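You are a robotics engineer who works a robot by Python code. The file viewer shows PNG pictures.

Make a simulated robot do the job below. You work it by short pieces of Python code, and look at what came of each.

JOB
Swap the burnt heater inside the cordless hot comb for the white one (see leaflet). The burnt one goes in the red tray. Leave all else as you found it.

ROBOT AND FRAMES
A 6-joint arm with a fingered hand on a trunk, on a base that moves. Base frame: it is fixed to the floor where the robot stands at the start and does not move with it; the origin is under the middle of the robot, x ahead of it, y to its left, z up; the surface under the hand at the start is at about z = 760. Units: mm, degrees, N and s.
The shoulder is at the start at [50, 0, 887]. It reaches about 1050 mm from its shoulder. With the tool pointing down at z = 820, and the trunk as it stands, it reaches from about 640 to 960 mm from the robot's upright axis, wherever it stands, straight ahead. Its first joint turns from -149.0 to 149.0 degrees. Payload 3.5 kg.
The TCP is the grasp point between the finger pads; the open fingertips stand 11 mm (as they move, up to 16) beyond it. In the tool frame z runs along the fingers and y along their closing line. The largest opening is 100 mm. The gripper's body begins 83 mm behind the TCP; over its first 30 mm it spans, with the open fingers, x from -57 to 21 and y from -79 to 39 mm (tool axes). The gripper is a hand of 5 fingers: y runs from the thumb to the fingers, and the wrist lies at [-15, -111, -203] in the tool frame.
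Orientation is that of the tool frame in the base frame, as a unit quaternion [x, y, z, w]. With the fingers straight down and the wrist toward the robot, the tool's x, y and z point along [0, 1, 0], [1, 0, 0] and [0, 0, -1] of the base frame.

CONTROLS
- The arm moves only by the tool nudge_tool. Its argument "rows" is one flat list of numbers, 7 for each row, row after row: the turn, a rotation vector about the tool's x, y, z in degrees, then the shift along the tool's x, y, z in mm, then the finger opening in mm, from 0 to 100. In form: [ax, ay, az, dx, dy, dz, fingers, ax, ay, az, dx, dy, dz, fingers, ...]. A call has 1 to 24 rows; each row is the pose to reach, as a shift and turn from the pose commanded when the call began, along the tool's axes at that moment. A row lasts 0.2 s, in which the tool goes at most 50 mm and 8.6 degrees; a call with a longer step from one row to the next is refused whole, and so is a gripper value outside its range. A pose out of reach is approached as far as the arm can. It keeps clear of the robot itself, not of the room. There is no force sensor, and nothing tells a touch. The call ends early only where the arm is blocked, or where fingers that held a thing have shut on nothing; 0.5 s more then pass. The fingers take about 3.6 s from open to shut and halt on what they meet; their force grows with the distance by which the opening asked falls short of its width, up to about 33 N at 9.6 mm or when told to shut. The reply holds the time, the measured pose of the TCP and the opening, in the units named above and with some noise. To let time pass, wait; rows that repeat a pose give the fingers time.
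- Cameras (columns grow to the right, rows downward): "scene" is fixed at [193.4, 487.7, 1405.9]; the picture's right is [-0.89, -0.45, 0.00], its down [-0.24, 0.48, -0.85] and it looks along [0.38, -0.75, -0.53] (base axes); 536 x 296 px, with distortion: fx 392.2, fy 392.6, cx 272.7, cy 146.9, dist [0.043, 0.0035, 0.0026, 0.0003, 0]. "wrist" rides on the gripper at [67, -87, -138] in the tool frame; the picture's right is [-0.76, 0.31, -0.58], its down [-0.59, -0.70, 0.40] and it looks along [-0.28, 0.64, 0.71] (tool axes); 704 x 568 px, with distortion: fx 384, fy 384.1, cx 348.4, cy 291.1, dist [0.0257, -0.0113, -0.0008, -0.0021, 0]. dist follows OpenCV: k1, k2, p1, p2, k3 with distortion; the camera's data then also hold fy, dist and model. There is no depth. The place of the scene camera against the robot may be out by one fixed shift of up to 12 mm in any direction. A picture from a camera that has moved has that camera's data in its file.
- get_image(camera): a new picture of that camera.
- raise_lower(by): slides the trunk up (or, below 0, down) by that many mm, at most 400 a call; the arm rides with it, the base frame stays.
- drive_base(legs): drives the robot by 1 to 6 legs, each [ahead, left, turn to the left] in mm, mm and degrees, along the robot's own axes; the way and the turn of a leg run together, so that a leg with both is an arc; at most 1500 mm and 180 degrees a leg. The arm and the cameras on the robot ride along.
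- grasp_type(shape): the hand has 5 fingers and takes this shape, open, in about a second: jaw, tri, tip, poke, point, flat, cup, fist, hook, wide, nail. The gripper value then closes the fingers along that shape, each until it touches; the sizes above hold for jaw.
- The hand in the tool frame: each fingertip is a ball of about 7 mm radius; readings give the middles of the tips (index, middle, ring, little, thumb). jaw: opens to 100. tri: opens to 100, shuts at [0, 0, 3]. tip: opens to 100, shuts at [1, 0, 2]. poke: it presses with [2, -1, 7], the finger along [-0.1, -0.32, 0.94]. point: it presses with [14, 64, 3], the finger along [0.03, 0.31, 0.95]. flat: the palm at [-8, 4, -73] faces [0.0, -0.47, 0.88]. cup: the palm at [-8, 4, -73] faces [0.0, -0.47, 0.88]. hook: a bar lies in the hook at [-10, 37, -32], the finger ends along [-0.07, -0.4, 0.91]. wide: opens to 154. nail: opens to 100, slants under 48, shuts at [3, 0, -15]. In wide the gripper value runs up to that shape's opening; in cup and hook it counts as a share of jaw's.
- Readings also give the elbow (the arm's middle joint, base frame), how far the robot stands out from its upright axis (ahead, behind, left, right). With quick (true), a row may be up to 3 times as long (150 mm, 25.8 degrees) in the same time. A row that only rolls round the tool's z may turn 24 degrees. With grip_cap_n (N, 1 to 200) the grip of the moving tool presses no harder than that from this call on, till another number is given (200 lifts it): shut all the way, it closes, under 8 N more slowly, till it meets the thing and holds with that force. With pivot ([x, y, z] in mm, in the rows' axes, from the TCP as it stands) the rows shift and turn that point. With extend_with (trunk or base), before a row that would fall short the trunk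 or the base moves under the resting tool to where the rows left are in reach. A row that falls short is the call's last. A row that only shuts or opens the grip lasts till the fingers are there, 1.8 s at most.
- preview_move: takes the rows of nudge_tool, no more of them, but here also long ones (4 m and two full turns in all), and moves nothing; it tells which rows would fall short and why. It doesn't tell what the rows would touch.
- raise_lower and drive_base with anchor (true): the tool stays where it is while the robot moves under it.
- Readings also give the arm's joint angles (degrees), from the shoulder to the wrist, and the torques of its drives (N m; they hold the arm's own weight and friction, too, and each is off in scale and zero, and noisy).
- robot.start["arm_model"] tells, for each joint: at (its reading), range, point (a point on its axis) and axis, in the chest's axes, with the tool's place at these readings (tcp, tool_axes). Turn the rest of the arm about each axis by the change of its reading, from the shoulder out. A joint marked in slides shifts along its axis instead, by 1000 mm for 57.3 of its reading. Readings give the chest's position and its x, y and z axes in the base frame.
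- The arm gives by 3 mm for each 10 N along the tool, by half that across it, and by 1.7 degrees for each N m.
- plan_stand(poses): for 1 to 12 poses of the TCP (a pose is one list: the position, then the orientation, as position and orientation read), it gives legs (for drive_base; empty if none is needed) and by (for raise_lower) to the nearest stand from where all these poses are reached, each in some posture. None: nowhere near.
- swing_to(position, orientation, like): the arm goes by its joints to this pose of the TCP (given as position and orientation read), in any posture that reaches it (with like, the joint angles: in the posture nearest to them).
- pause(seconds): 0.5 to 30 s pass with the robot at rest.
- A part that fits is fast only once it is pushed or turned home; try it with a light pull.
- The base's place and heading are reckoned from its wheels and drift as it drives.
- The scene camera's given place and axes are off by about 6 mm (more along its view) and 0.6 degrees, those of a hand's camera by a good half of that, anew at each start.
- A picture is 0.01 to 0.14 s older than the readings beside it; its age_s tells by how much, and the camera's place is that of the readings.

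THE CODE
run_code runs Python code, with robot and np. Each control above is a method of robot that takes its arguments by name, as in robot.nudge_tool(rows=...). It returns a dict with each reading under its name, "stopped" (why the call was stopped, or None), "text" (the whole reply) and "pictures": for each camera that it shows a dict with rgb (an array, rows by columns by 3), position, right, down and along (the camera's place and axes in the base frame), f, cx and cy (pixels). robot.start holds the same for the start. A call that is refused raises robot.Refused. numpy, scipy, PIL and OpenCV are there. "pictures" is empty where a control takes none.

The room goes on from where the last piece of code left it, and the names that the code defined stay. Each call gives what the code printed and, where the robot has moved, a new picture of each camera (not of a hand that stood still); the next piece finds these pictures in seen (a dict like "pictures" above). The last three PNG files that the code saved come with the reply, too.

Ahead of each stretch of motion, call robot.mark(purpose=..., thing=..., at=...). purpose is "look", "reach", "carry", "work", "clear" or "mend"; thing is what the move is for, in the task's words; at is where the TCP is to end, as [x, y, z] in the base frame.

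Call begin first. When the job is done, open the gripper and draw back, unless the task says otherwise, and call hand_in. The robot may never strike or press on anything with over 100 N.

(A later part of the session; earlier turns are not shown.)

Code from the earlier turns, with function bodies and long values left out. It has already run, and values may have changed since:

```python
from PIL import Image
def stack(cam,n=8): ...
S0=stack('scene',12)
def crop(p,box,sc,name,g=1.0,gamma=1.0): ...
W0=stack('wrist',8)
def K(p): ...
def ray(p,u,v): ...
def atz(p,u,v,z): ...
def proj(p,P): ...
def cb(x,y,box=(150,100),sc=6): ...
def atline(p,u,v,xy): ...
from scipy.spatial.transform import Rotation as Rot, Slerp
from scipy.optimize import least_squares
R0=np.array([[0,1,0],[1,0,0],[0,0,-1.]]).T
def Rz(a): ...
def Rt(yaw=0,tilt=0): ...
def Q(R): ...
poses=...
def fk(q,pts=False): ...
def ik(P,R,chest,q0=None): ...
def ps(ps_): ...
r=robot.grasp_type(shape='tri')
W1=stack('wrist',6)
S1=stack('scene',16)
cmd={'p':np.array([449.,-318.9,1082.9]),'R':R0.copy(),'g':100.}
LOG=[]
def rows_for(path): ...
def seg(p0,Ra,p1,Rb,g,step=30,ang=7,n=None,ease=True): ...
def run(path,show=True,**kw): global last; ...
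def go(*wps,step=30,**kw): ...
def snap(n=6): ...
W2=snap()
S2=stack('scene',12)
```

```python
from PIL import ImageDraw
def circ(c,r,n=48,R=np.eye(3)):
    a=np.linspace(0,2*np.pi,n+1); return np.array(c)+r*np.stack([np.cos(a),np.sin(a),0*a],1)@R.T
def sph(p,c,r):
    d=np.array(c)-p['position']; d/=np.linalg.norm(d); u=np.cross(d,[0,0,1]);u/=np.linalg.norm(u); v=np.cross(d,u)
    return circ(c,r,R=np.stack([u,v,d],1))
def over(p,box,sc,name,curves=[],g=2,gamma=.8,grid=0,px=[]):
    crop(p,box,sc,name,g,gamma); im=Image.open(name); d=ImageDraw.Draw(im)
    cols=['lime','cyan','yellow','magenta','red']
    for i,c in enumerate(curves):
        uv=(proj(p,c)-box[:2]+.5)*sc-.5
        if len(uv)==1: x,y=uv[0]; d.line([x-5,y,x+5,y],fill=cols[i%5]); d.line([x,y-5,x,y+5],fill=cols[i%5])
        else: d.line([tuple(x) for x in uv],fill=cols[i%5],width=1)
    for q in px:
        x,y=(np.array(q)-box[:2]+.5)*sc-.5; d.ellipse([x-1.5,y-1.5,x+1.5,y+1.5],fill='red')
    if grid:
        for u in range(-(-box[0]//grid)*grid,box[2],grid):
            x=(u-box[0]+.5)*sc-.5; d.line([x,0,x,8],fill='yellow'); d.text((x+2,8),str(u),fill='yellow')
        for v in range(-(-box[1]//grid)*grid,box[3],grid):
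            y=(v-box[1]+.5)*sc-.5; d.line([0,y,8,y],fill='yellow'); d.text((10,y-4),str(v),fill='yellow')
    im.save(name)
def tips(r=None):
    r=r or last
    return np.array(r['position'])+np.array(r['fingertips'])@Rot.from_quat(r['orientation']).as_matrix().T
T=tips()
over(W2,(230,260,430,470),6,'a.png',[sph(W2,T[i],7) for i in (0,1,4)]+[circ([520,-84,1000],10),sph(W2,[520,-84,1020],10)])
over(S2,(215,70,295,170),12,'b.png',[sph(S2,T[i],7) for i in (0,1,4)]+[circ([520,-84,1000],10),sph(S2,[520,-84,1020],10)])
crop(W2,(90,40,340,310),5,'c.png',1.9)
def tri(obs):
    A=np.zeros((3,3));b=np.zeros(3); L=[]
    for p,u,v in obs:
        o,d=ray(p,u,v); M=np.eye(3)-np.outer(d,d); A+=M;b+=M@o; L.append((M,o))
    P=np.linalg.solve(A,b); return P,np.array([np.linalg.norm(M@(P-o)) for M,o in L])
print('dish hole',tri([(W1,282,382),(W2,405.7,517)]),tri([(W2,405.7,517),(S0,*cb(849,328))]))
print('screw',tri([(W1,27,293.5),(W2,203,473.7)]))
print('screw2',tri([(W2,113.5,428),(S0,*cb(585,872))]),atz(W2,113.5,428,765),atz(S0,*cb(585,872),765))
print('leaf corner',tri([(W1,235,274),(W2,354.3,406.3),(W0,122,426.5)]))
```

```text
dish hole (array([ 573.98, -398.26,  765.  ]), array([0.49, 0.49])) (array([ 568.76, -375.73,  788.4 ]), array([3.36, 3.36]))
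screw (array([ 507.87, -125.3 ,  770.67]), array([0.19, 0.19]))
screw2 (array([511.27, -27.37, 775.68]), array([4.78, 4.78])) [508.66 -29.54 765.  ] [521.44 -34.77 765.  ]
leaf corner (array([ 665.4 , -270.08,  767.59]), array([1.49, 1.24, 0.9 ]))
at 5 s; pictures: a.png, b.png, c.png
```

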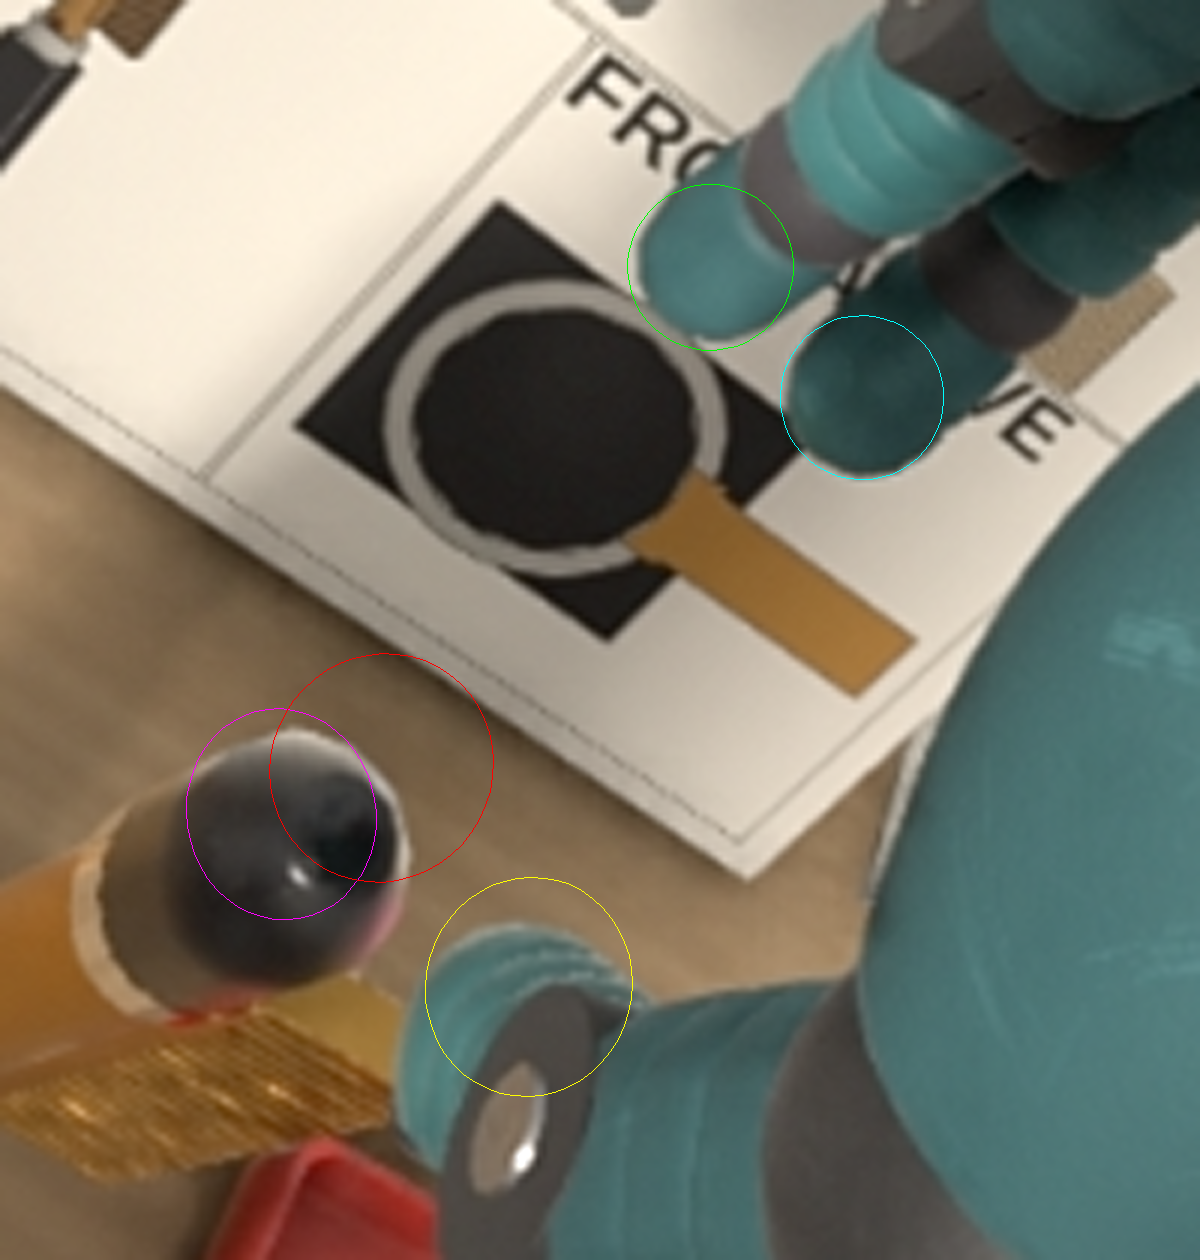

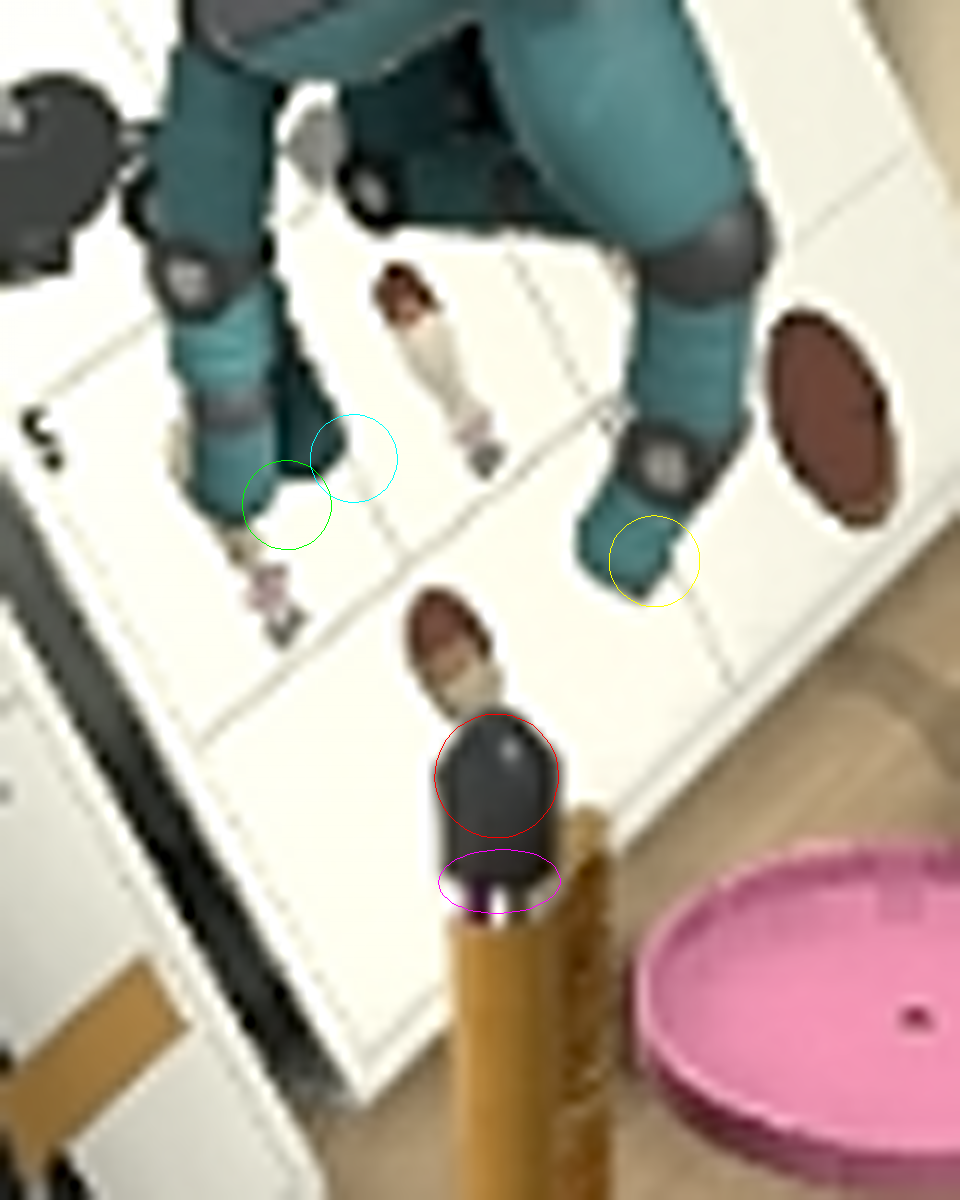

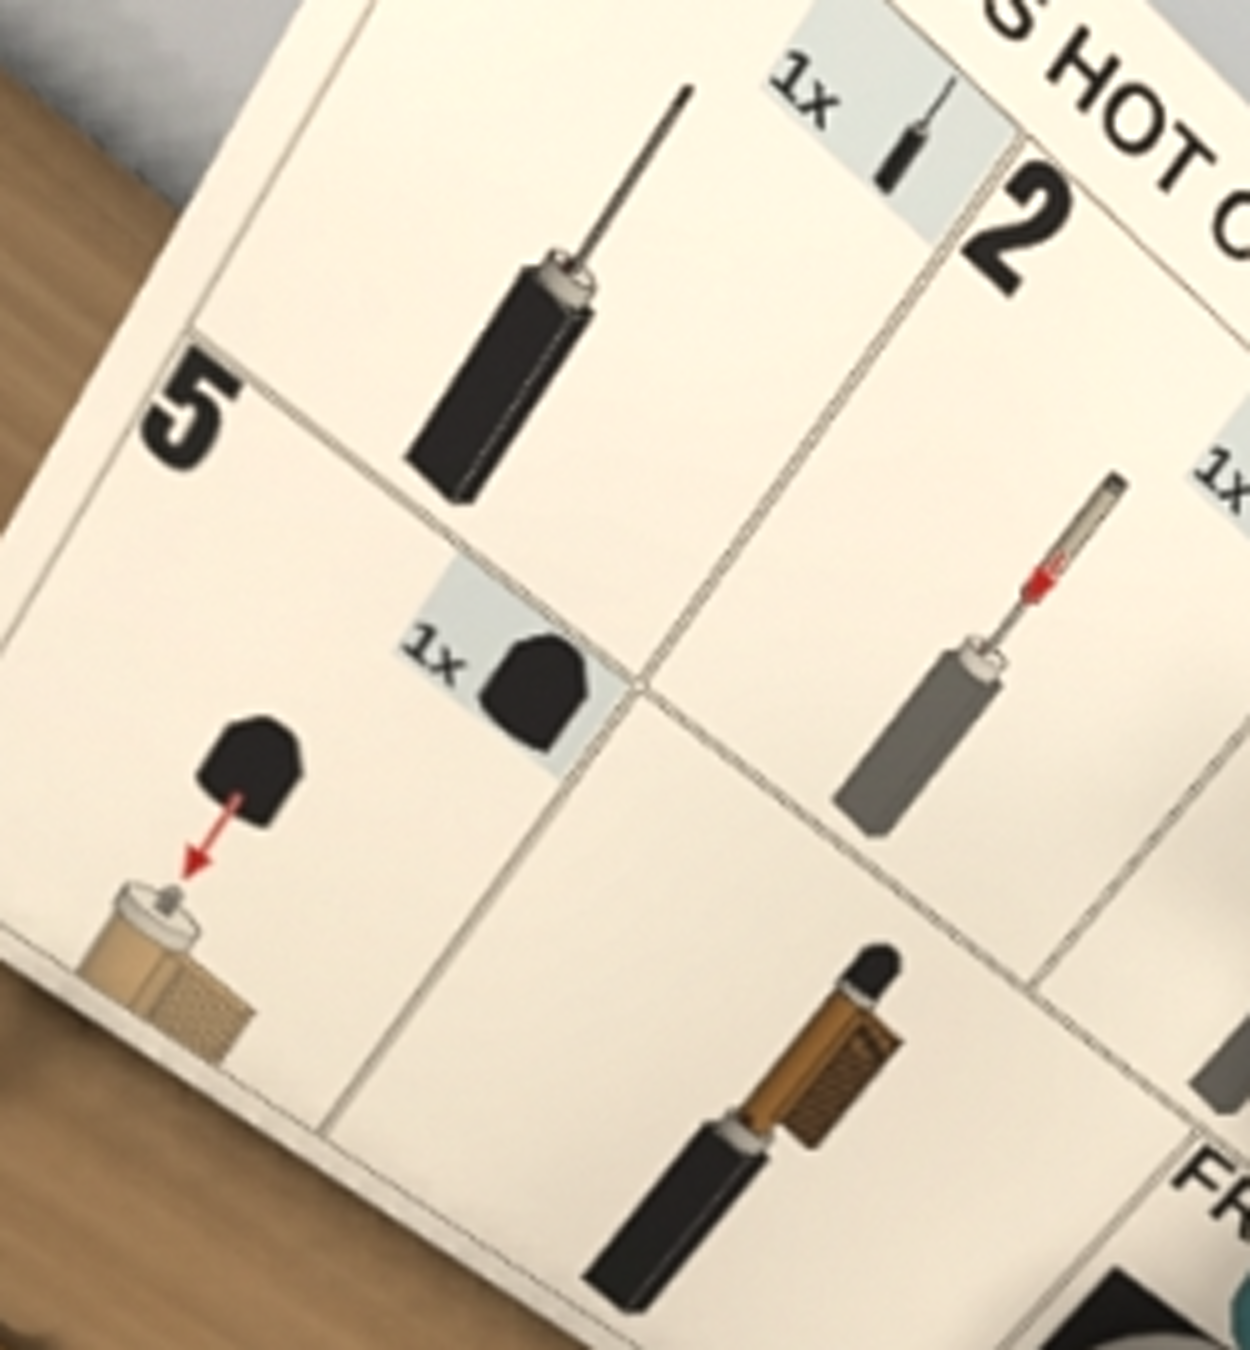

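```python
def tiles(items,name,half=14,sc=14,g=2,gamma=.8,ncol=4):
    ims=[]
    for p,u,v in items:
        x0=int(max(0,round(u)-half));y0=int(max(0,round(v)-half))
        over(p,(x0,y0,x0+2*half,y0+2*half),sc,'/tmp/t.png',[],g,gamma,grid=5,px=[(u,v)]); ims.append(Image.open('/tmp/t.png').copy())
    w=2*half*sc; im=Image.new('RGB',(w*min(ncol,len(ims)),w*(-(-len(ims)//ncol))))
    for i,t in enumerate(ims): im.paste(t,((i%ncol)*w,(i//ncol)*w))
    im.save(name)
tiles([(W1,282,382),(W2,405.7,517),(S2,291,154.3),(W1,27,293.5),(W2,203,473.7),(W2,113.5,428),(S2,247,245),(W2,17,250.5),(S2,181,248),(W2,74.5,317.5),(W2,124,347),(S2,200,253)],'a.png')
tiles([(W1,235,274),(W2,354.3,406.3),(S2,241.5,169.5),(W2,55.5,208),(S2,133.5,280.5),(W2,130,384),(W2,158,350),(S2,230,242),(S2,214,236),(W1,249,238),(W2,374,376),(S2,230,154.5)],'b.png')
```

```text
at 5 s; pictures: a.png, t.png, b.png
```

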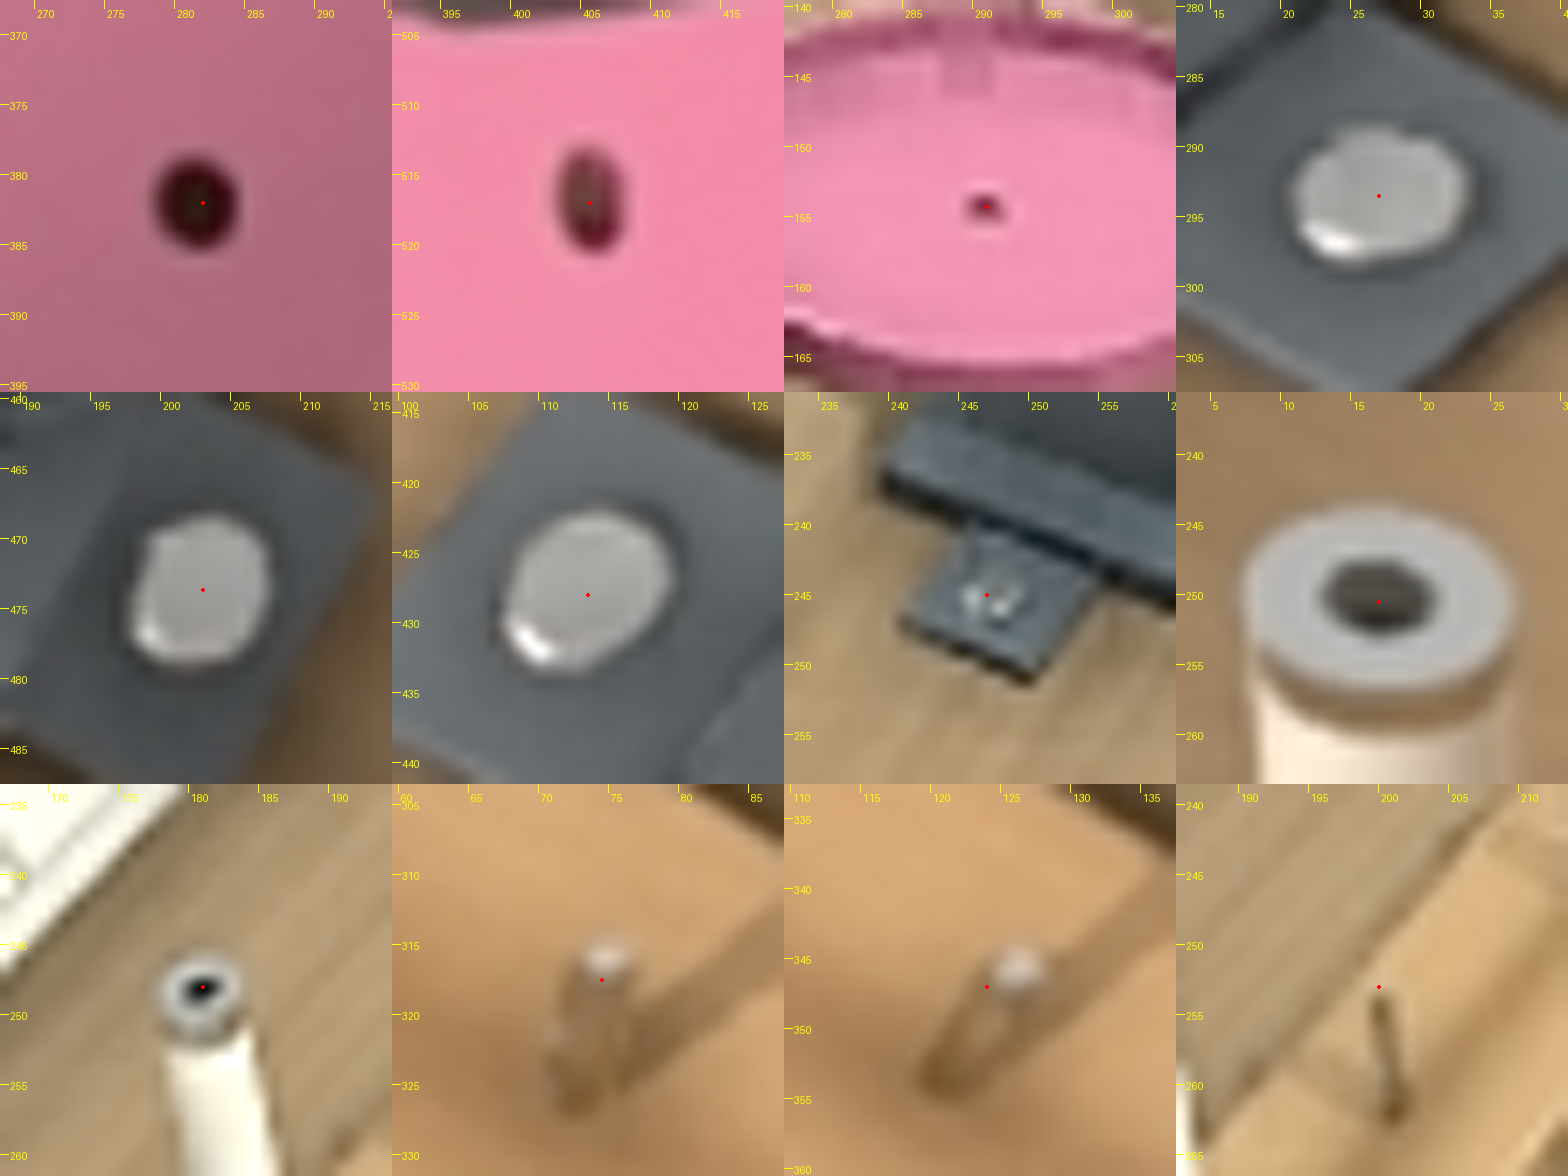

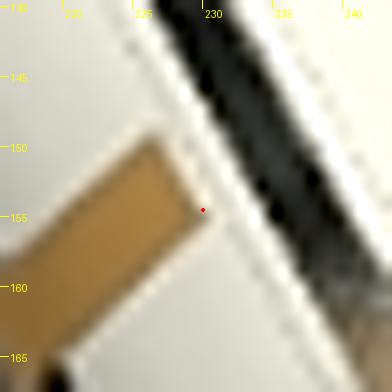

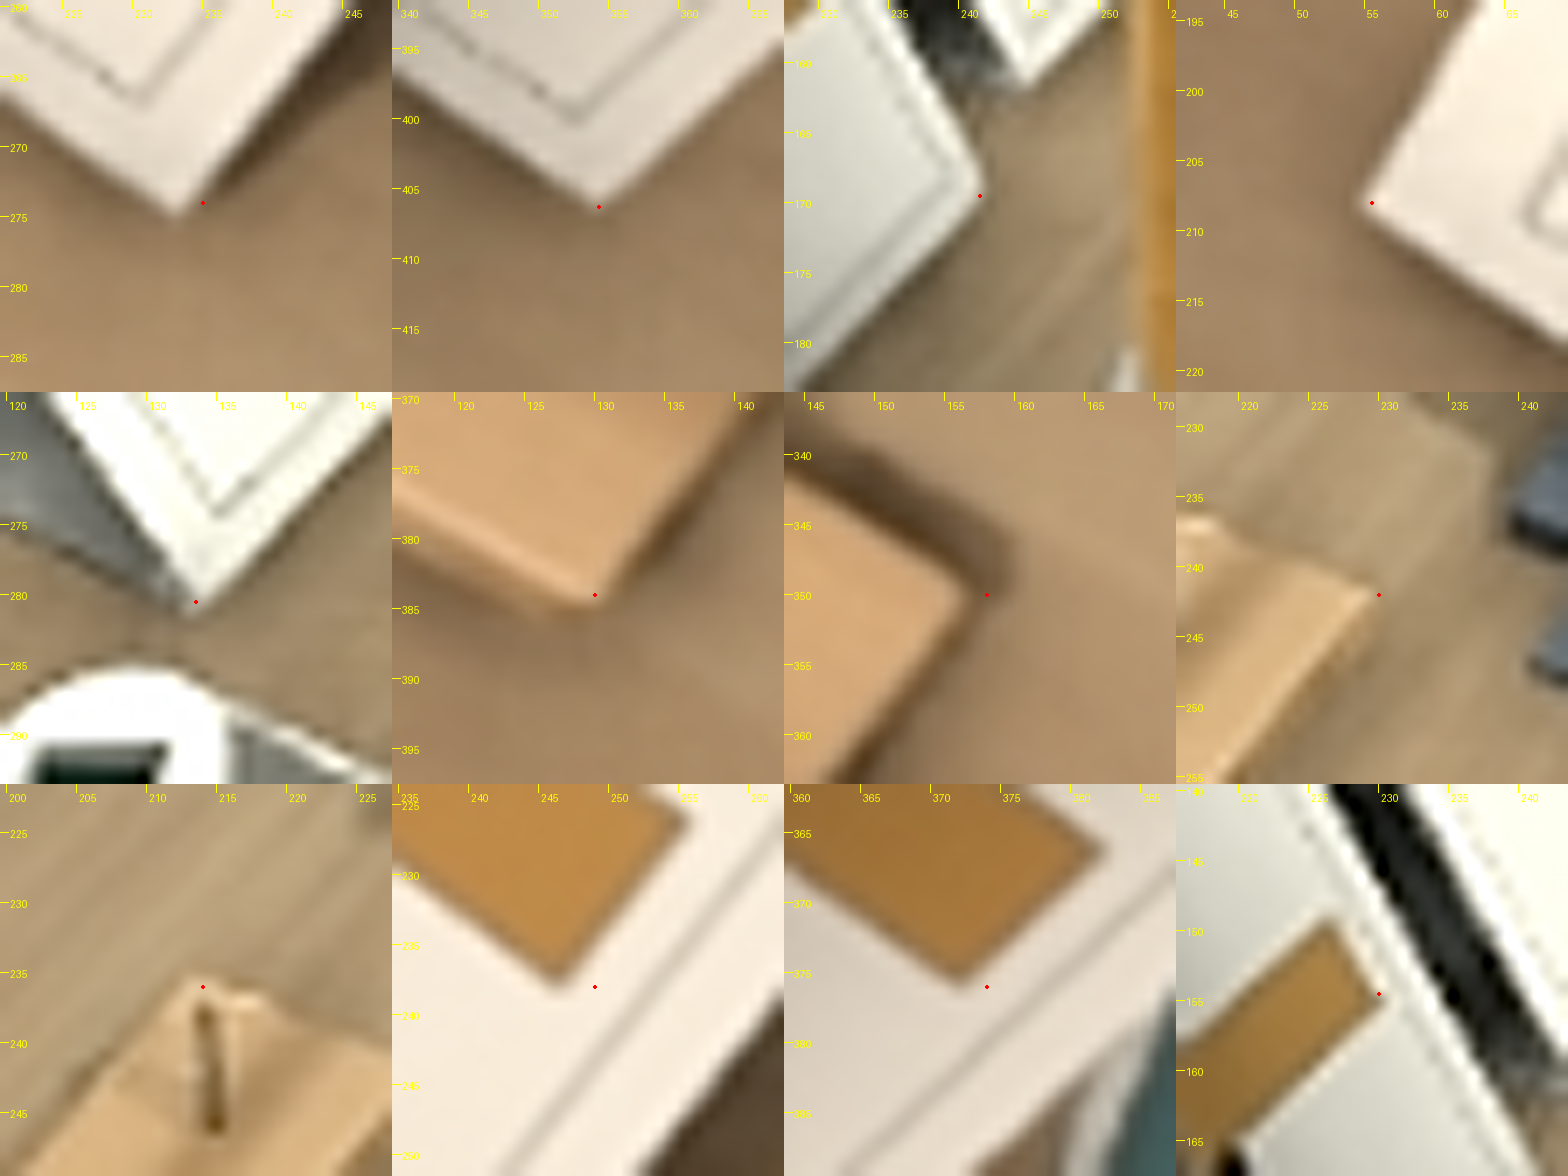

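```python
import io
def tiles(items,name,half=14,sc=14,g=2,gamma=.8,ncol=4):
    ims=[]
    for it in items:
        p,u,v=it[:3]; cur=it[3] if len(it)>3 else []
        x0=int(max(0,round(u)-half));y0=int(max(0,round(v)-half))
        over(p,(x0,y0,x0+2*half,y0+2*half),sc,'t.bmp',cur,g,gamma,grid=5,px=[(u,v)]); ims.append(Image.open('t.bmp').copy())
    w=2*half*sc; im=Image.new('RGB',(w*min(ncol,len(ims)),w*(-(-len(ims)//ncol))))
    for i,t in enumerate(ims): im.paste(t,((i%ncol)*w,(i//ncol)*w))
    im.save(name)
def camR(p): return np.stack([p['right'],p['down'],p['along']],1)
def ortho(M): u,s,vt=np.linalg.svd(M); return u@vt
Rs=Rot.from_quat(robot.start['orientation']).as_matrix()
ws=robot.start['pictures']['wrist']
print(Rs.T@(ws['position']-robot.start['position']),Rs.T@camR(ws)*100)
R2=Rot.from_quat(last['orientation']).as_matrix()
print(R2.T@(W2['position']-last['position']),R2.T@camR(W2)*100, last['orientation'], last['pictures'].keys())
for k,v in last['pictures'].items(): print(k,v['position'])
print(W2['position'],seen['wrist']['position'],robot.get_image(camera='wrist')['pictures']['wrist']['position'])
```

```text
[  67.   -87.1 -135.6] [[-75.7  -58.89 -28.3 ]
 [ 30.74 -70.33  64.11]
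 [-57.66  39.82  71.34]]
[  67.11  -88.2  -137.19] [[-75.83 -58.71 -28.33]
 [ 30.56 -70.4   64.12]
 [-57.58  39.97  71.32]] [0.707, 0.707, -0.001, 0.001] dict_keys([])
[ 432.   -16.3 1206.8] [ 432.   -16.3 1206.8] [ 432.   -16.3 1206.8]
at 5 s; pictures: none, as the robot has not moved
```

```python
Rc0=ortho(np.array([[-75.76,-58.8,-28.31],[30.65,-70.37,64.12],[-57.62,39.9,71.33]])/100); tc0=np.array([67.1,-87.3,-137.5])
def nproj(p,C):
    x=C[...,0]/C[...,2];y=C[...,1]/C[...,2];k1,k2,p1,p2,k3=p['dist'];r2=x*x+y*y;f=1+k1*r2+k2*r2*r2
    return np.stack([p['f']*(x*f+2*p1*x*y+p2*(r2+2*x*x))+p['cx'],p['fy']*(y*f+p1*(r2+2*y*y)+2*p2*x*y)+p['cy']],-1)
def proj(p,P): return nproj(p,(np.atleast_2d(np.array(P,float))-p['position'])@camR(p))
def setcam(p,t,R): p['position']=t; p['right'],p['down'],p['along']=R[:,0],R[:,1],R[:,2]
def rv(v): return Rot.from_rotvec(np.radians(v)).as_matrix()
St0=np.array([193.4,487.7,1405.9]); SR0=ortho(camR(robot.start['pictures']['scene']))
Ws={'1':W1,'2':W2}
PT={'dish':{'1':(281.6,382.1),'2':(405.6,516.8),'S':(290.9,154.4)},
 'scr1':{'1':(27.2,293.3),'2':(202.9,473.6)},
 'scr2':{'2':(113.6,427.7),'S':(247.3,244.8)},
 'wtop':{'2':(17,250.2),'S':(181,248.1)},
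 'p2top':{'2':(74.8,316),'S':(200,252.7)},
 'p3top':{'2':(126.3,345.8),'S':(214,236.7)},
 'p2bot':{'2':(72.6,325.7),'S':(201.2,262.0)},
 'p3bot':{'2':(120.8,353.4),'S':(215,245.8)},
 'lc1':{'1':(233,275.2),'2':(354.2,406.5),'S':(242,169.2)},
 'lc2':{'2':(54.4,208.2),'S':(133.4,281.3)},
 'o1':{'1':(246.3,238.4),'2':(372,376.3),'S':(230.3,155)},
 'o2':{'1':(256,226),'2':(382.6,366.2),'S':(226.6,148.8)},
}
TIPS=[('2',0,(347.3,303.7)),('2',1,(373.5,325.4))]   # wrist px of tip centres
TIPS=[(np.array(W2['r']['fingertips'][0]),cb(716,263,(230,260),6)),(np.array(W2['r']['fingertips'][1]),cb(865,396,(230,260),6))]
STIPS=[('2',np.array(W2['r']['fingertips'][0]),cb(235,483,(215,70),12)),('2',np.array(W2['r']['fingertips'][1]),cb(303,437,(215,70),12))]
CAL={}
def ba(verbose=True):
    names=list(PT); keys=list(Ws)
    X0=[tri([((S2 if k=='S' else Ws[k]),*uv) for k,uv in PT[n].items()])[0] for n in names]
    def cams(x):
        tc=tc0+x[:3];Rc=rv(x[3:6])@Rc0; c={'S':(St0+x[6:9],rv(x[9:12])@SR0)}; tl={}
        for i,k in enumerate(keys):
            d=x[12+6*i:18+6*i]; p=Ws[k]['cmd'][0]+d[:3]; R=rv(d[3:])@Ws[k]['cmd'][1]; tl[k]=(p,R); c[k]=(p+R@tc,R@Rc)
        return tc,Rc,c,tl
    n0=12+6*len(keys)
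    idx={k:([j for j,n in enumerate(names) if k in PT[n]],np.array([PT[n][k] for n in names if k in PT[n]])) for k in keys+['S']}
    def f(x):
        tc,Rc,c,tl=cams(x); X=x[n0:].reshape(-1,3)
        res=[x[:3]/2,x[3:6]/.25,x[6:9]/9,x[9:12]/.5,(x[12:n0].reshape(-1,6)/[.5,.5,.5,.12,.12,.12]).ravel()]
        for k,(j,uv) in idx.items():
            if len(j): res.append(((nproj(S2 if k=='S' else W2,(X[j]-c[k][0])@c[k][1])-uv)/.3).ravel())
        for t,uv in TIPS: res.append((nproj(W2,(t-tc)@Rc)-uv)/.7)
        for k,t,uv in STIPS: res.append((nproj(S2,(tl[k][0]+tl[k][1]@t-c['S'][0])@c['S'][1])-uv)/.4)
        return np.concatenate(res)
    s=least_squares(f,np.r_[np.zeros(n0),np.ravel(X0)],loss='soft_l1',f_scale=2); x=s.x
    tc,Rc,c,tl=cams(x); CAL.update(tc=tc,Rc=Rc,S=c['S'],X=dict(zip(names,x[n0:].reshape(-1,3))),tl=tl)
    for k in keys: setcam(Ws[k],*c[k]); Ws[k]['tool']=tl[k]
    for S in (S0,S1,S2): setcam(S,*c['S'])
    print('cost',s.cost,len(s.fun)-len(x),'mount',x[:6],'scene',x[6:12])
    for i,k in enumerate(keys): print(k,x[12+6*i:18+6*i])
    if verbose:
        for n in names:
            if n[0]!='_': print(n,CAL['X'][n])
ba()
print(tri([(W2,*cb(295,855,(230,260),6)),(S2,*cb(497,775,(215,70),12))]))
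```

```text
cost 5.80396432944516 28 mount [ 0.42 -0.    1.68  0.06 -0.16  0.18] scene [-9.32  1.03  4.35  0.38  0.09 -0.16]
1 [ 0.16 -0.04 -0.06 -0.01 -0.04 -0.04]
2 [-0.14  0.04  0.05 -0.03  0.04 -0.  ]
dish [ 572.75 -399.42  763.43]
scr1 [ 507.68 -126.17  768.58]
scr2 [508.17 -30.01 766.83]
wtop [567.53 106.97 860.47]
p2top [567.52  57.01 798.82]
p3top [567.94   6.83 797.77]
p2bot [567.67  57.11 771.62]
p3bot [567.53   7.58 771.59]
lc1 [ 664.05 -270.8   764.24]
lc2 [663.3  151.58 766.3 ]
o1 [ 689.94 -254.85  812.73]
o2 [ 700.91 -254.89  830.64]
(array([ 507.81,  -79.76, 1021.4 ]), array([0.16, 0.16]))
at 5 s; pictures: none, as the robot has not moved
```

```python
A=np.array([508.,-79.3])
cur=[circ([*A,1002],9.6),circ([*A,998],10),circ([*A,1018],9.6),circ([*A,1030],3),circ([*A,900],12)]
over(W2,(170,360,320,480),8,'a.png',cur)
over(S2,(235,120,285,200),14,'b.png',cur)
```

```text
at 5 s; pictures: a.png, b.png
```

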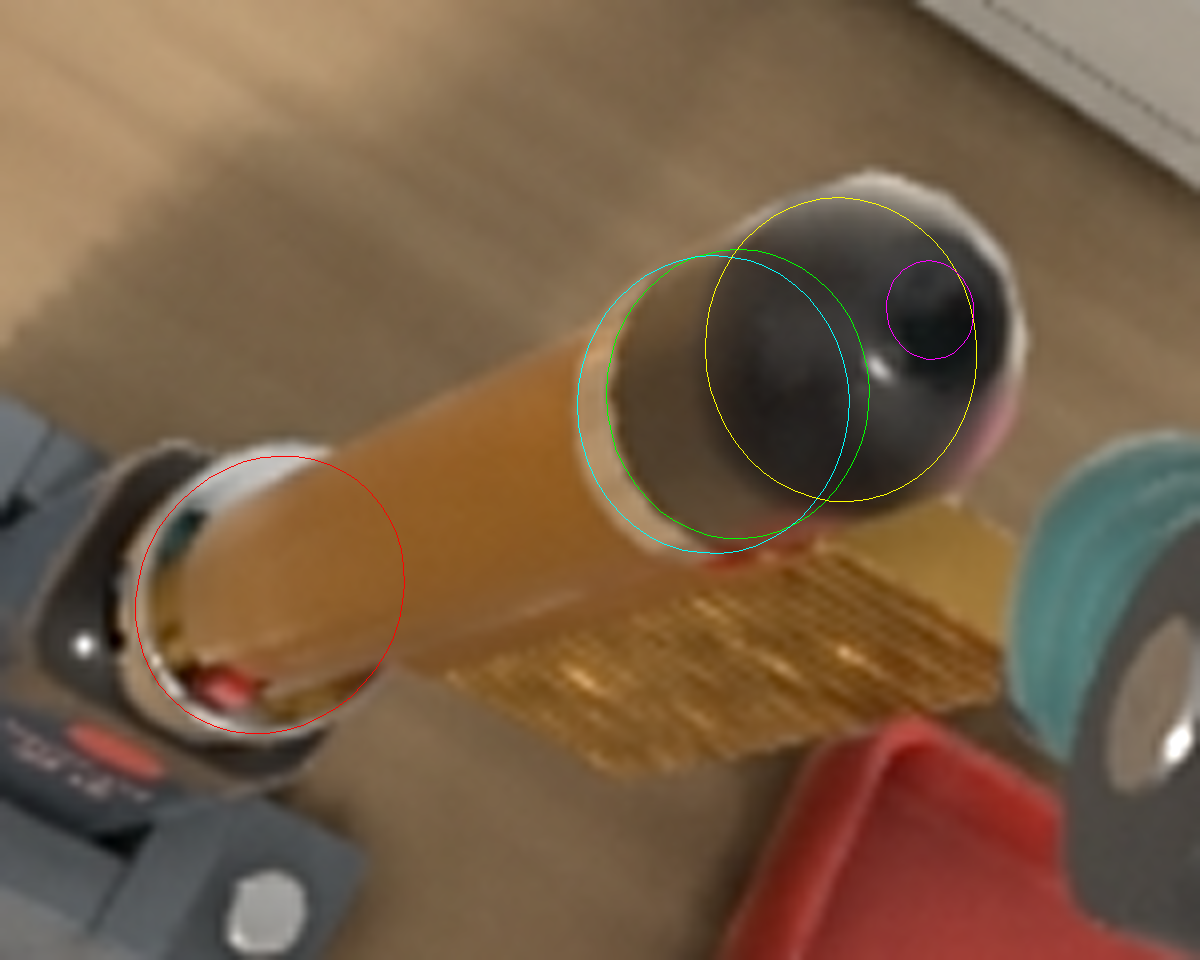

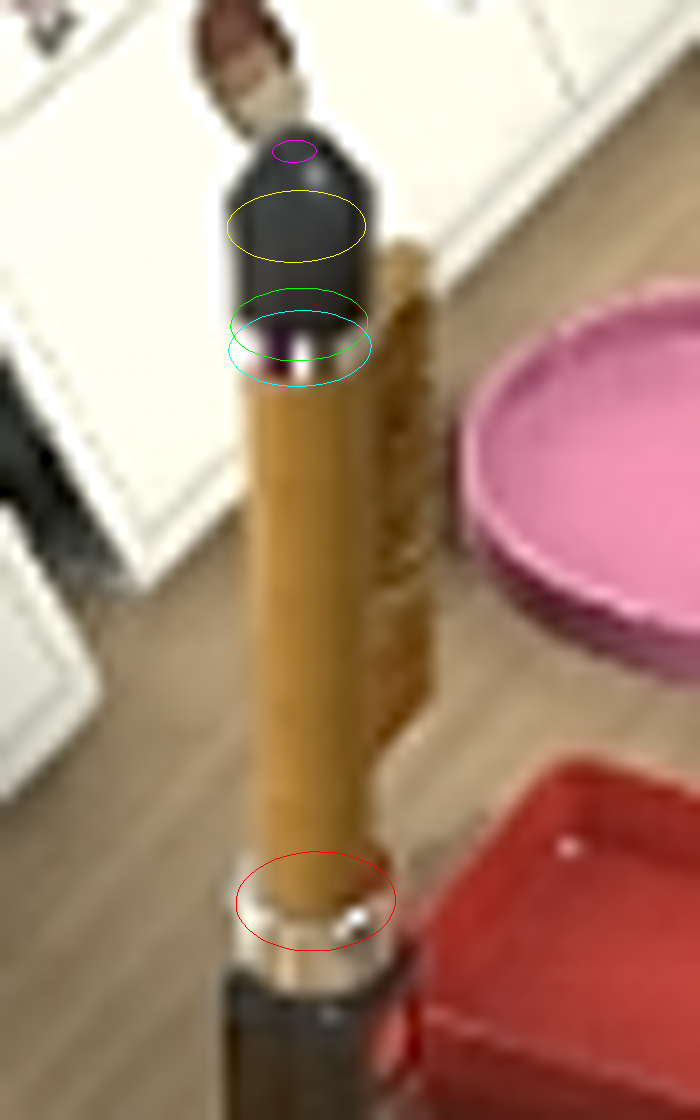

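```python
def snap(n=6):
    w=stack('wrist',n); w['cmd']=(cmd['p'].copy(),cmd['R'].copy()); w['r']=LOG[-1][2]; w['raw']=(w['position'].copy(),camR(w)); w['tool']=w['cmd']
    setcam(w,cmd['p']+cmd['R']@CAL['tc'],cmd['R']@CAL['Rc']); return w
def ssnap(n=12):
    s=stack('scene',n); setcam(s,*CAL['S']); return s
robot.mark(purpose='reach',thing='cap of the hot comb',at=[507,-79.2,1016.5])
go(dict(p=[507,-79.2,1016.5],g=36,step=15))
W3=snap(); S3=ssnap()
A=np.array([507.7,-79.5]); T=tips()
cur=[circ([*A,1003],10),circ([*A,998],10.2),circ([*A,1021],10),circ([*A,1033],3),circ([*A,900],13)]+[sph(W3,T[i],7) for i in (0,1,4)]
over(W3,(180,290,420,490),6,'a.png',cur)
over(S3,(225,100,295,180),14,'b.png',cur[:5]+[sph(S3,T[i],7) for i in (0,1,4)])
```

```text
t 6.6 cmd [ 507.   -79.2 1016.5] meas [506.3, -80.0, 1016.5] rot err [ 0.   -0.16  0.  ] w 35.8
 tips [[8.1, 24.9, 4.2], [-8.7, 25.1, 3.8], [0.3, -26.3, 2.7]] tq [0.0, 13.95, -1.0, 11.14, 0.26, 1.02, 0.4] q [9.5, 120.0, 0.0, 10.5, 5.8, -83.4, -8.3] chest [-221.8, 0.0, 886.2]
at 7 s; pictures: scene, wrist, a.png, b.png
```

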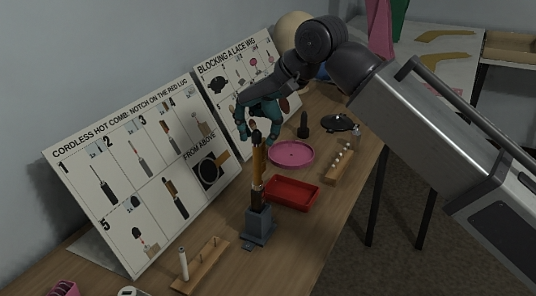

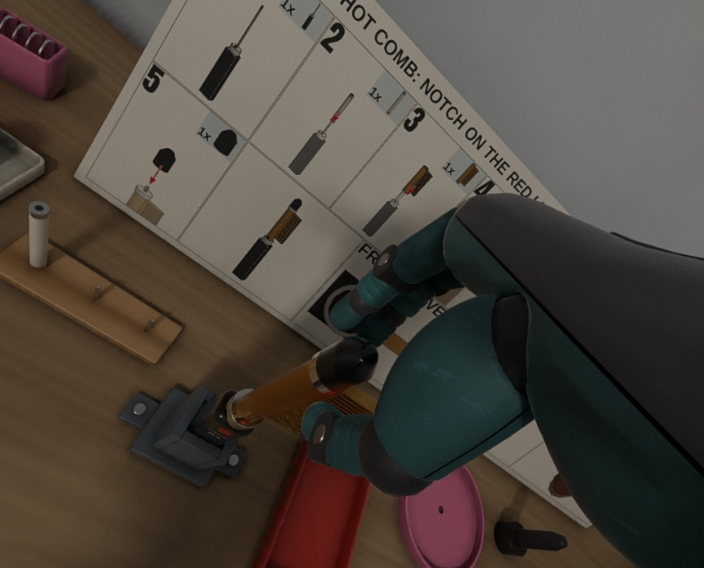

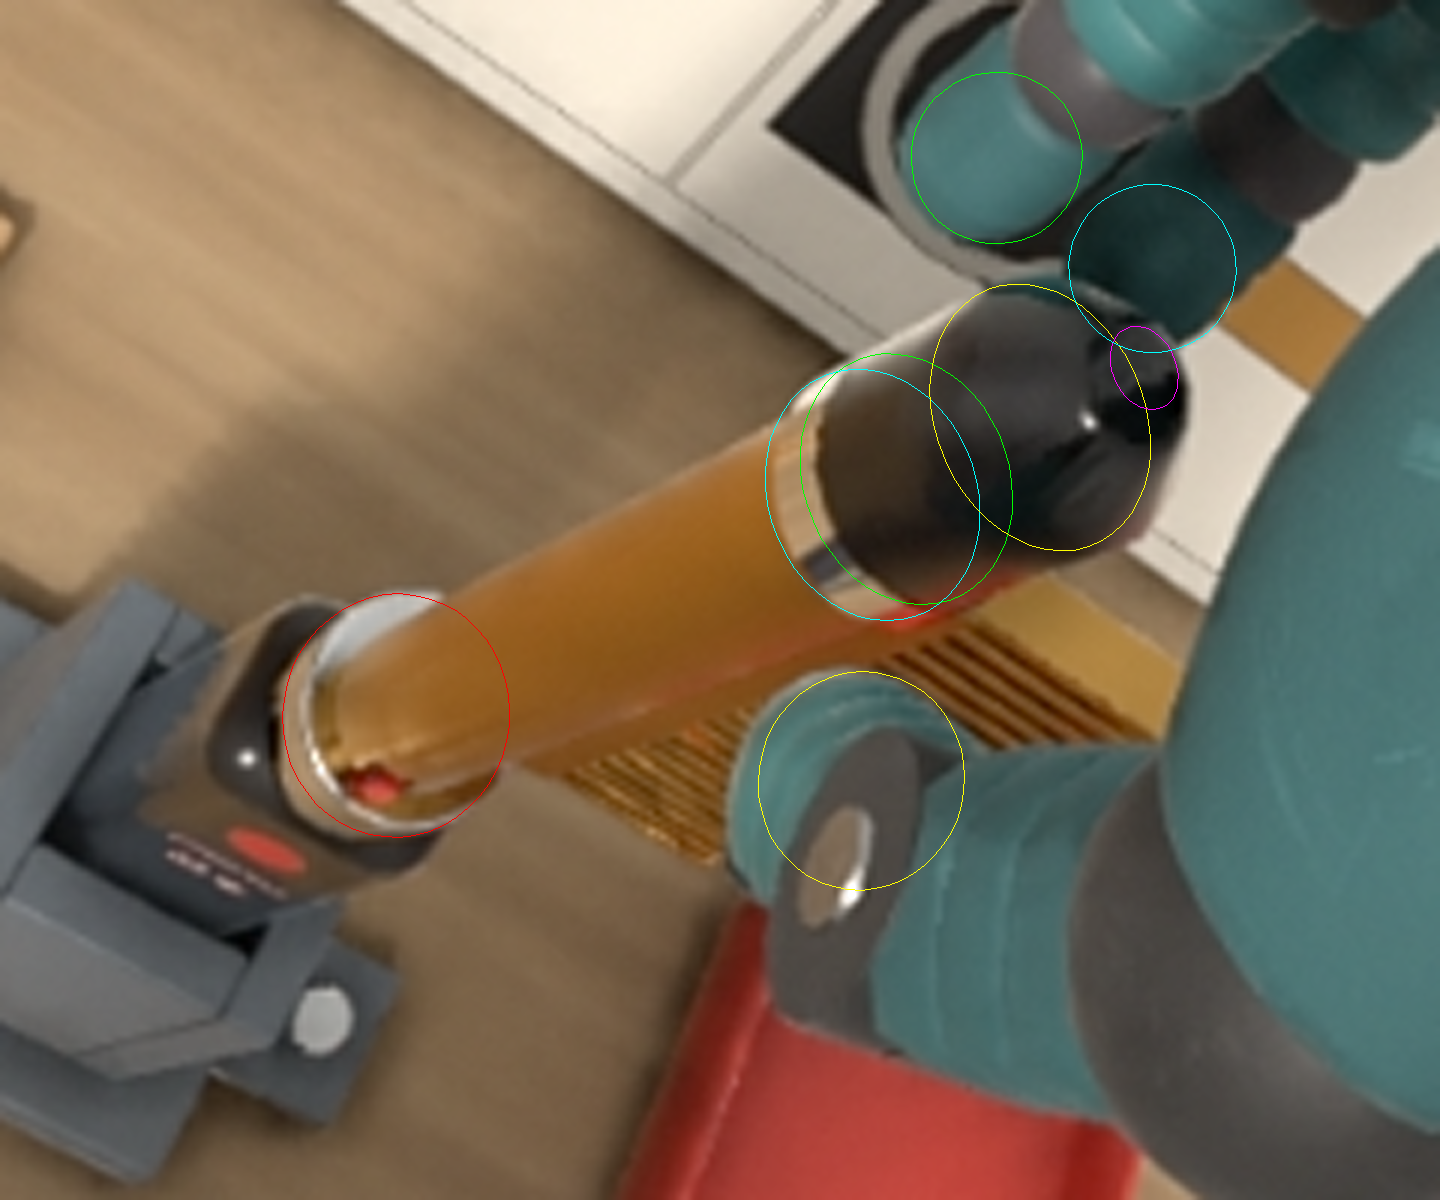

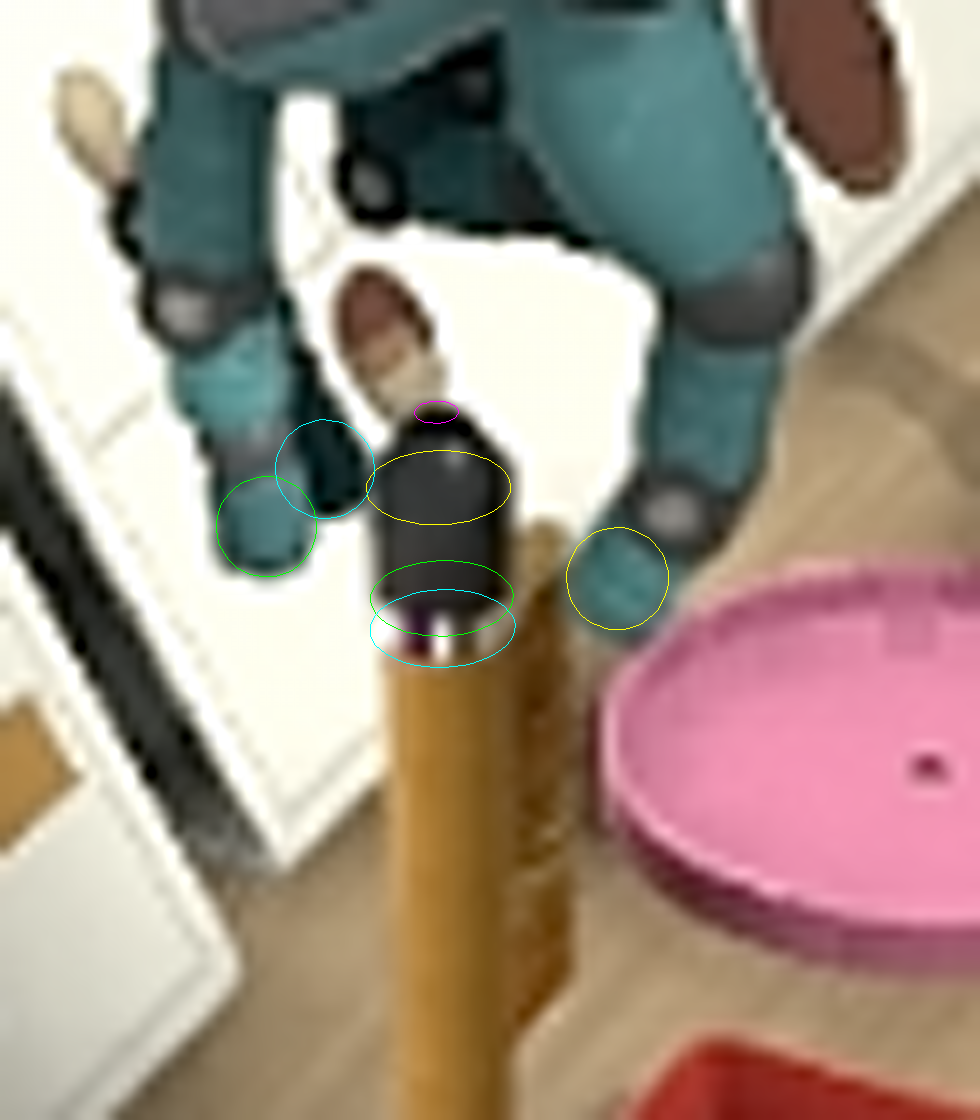

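```python
go(dict(g=0),grip_cap_n=20)
W4=snap(); S4=ssnap(); T=tips()
cur=[circ([*A,1004],10),circ([*A,998],10.2),circ([*A,1021],10),circ([*A,1033],3),circ([*A,900],13)]
over(W4,(180,290,420,490),6,'a.png',cur+[sph(W4,T[i],7) for i in (0,1,4)])
```

```text
t 8.3 cmd [ 507.   -79.2 1016.5] meas [506.4, -80.0, 1016.1] rot err [ 0.   -0.16  0.  ] w 15.3
 tips [[7.9, 13.5, 3.0], [-8.1, 13.8, 2.2], [1.0, -14.7, 2.7]] tq [-0.47, 14.61, -1.11, 11.3, 0.21, 1.08, 0.43] q [9.5, 120.0, 0.0, 10.5, 5.8, -83.4, -8.3] chest [-221.7, 0.0, 886.1]
at 8 s; pictures: scene, wrist, a.png
```

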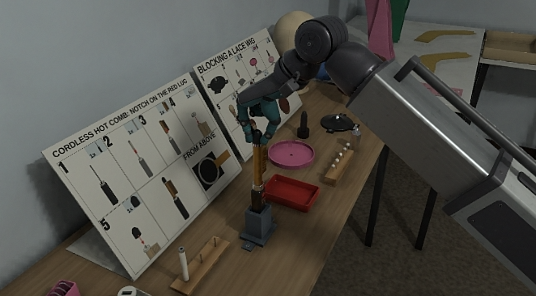

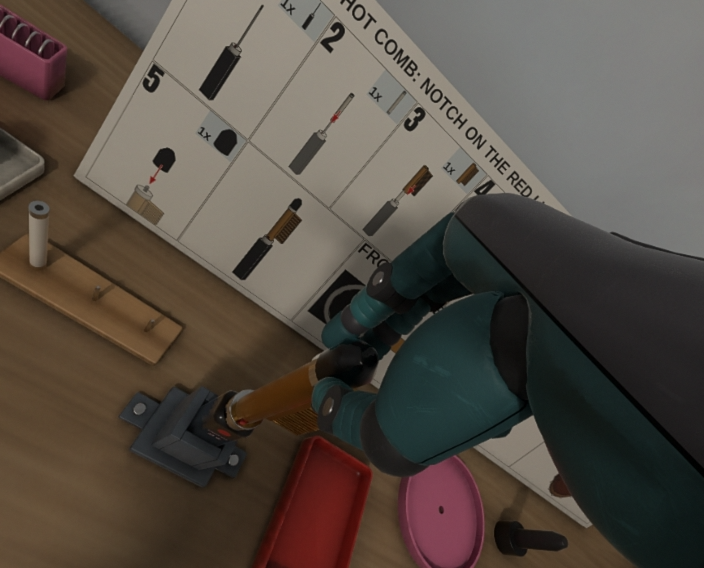

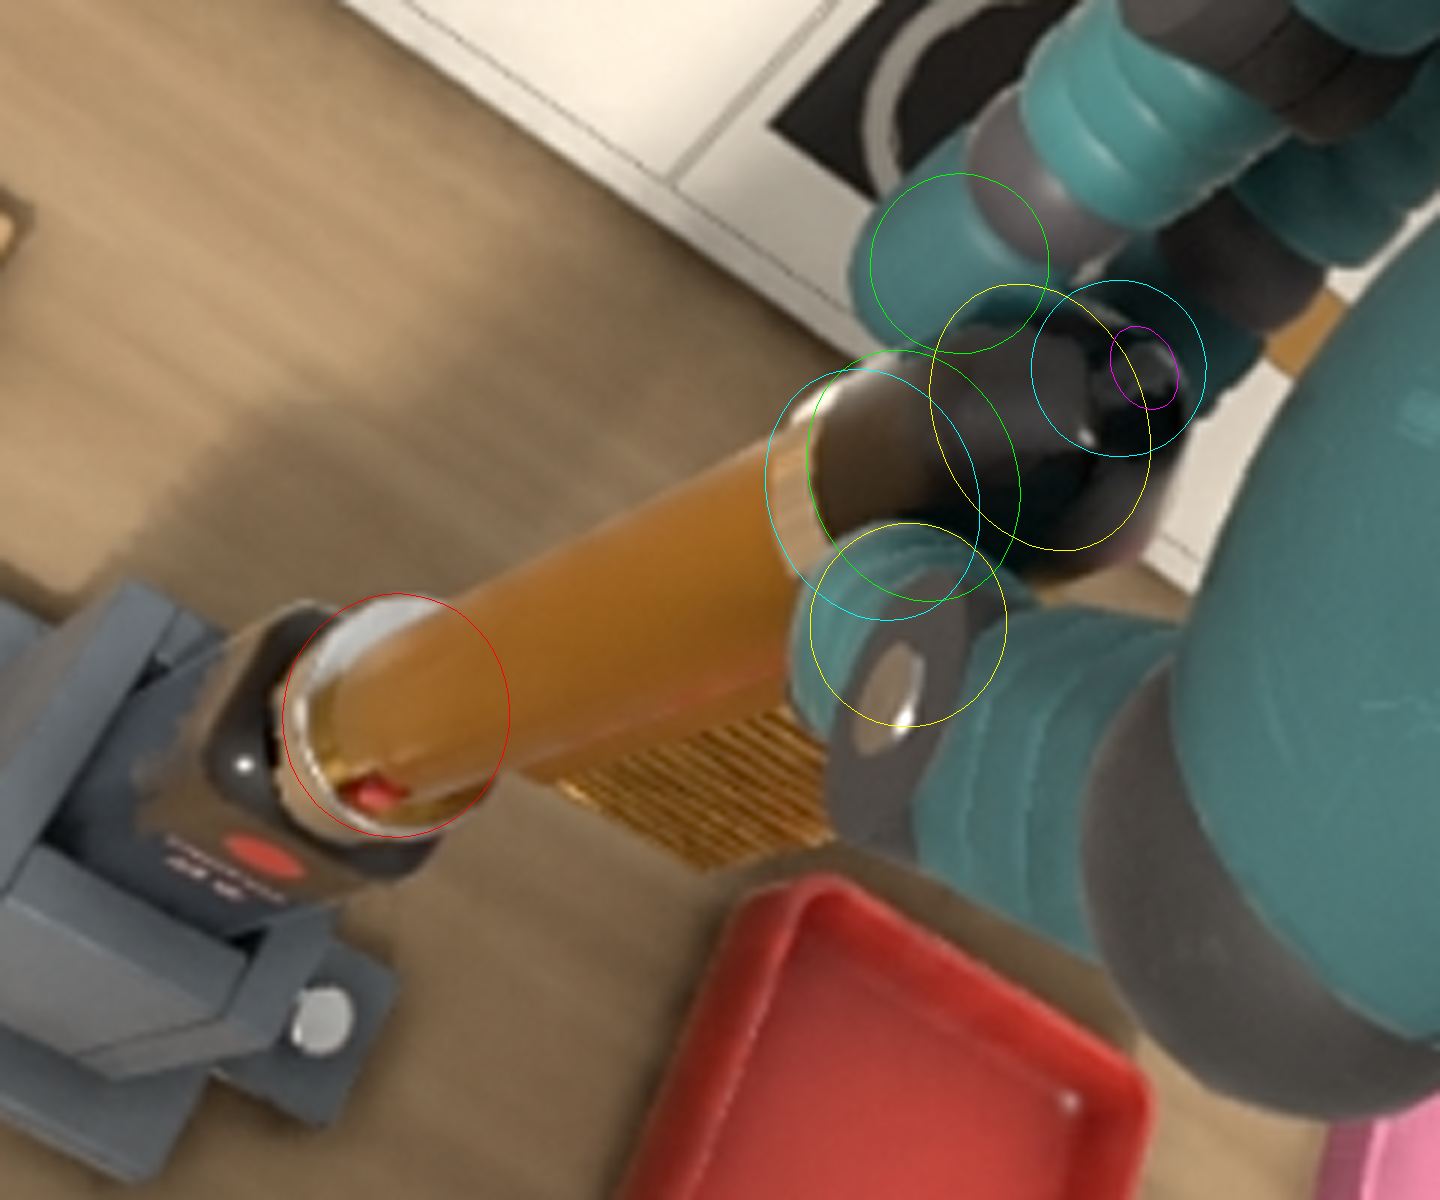

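```python
robot.mark(purpose='work',thing='cap of the hot comb',at=[507,-79.2,1028.5])
go(dict(d=[0,0,12],step=3,ease=False))
W5=snap(); S5=ssnap(); T=tips()
over(W5,(180,290,420,490),6,'a.png',cur)
over(S5,(225,100,295,250),8,'b.png',cur)
```

```text
t 9.6 cmd [ 507.   -79.2 1028.5] meas [506.2, -78.4, 1027.5] rot err [ 0.   -0.16  0.  ] w 13.0
 tips [[8.4, 11.3, 3.2], [-7.9, 13.3, 4.3], [1.3, -13.9, 2.6]] tq [-0.11, 17.13, -0.99, 13.38, 0.36, 1.34, 0.45] q [9.4, 120.9, 0.0, 10.8, 5.7, -84.2, -8.1] chest [-221.5, -0.1, 886.1]
at 10 s; pictures: scene, wrist, a.png, b.png
```

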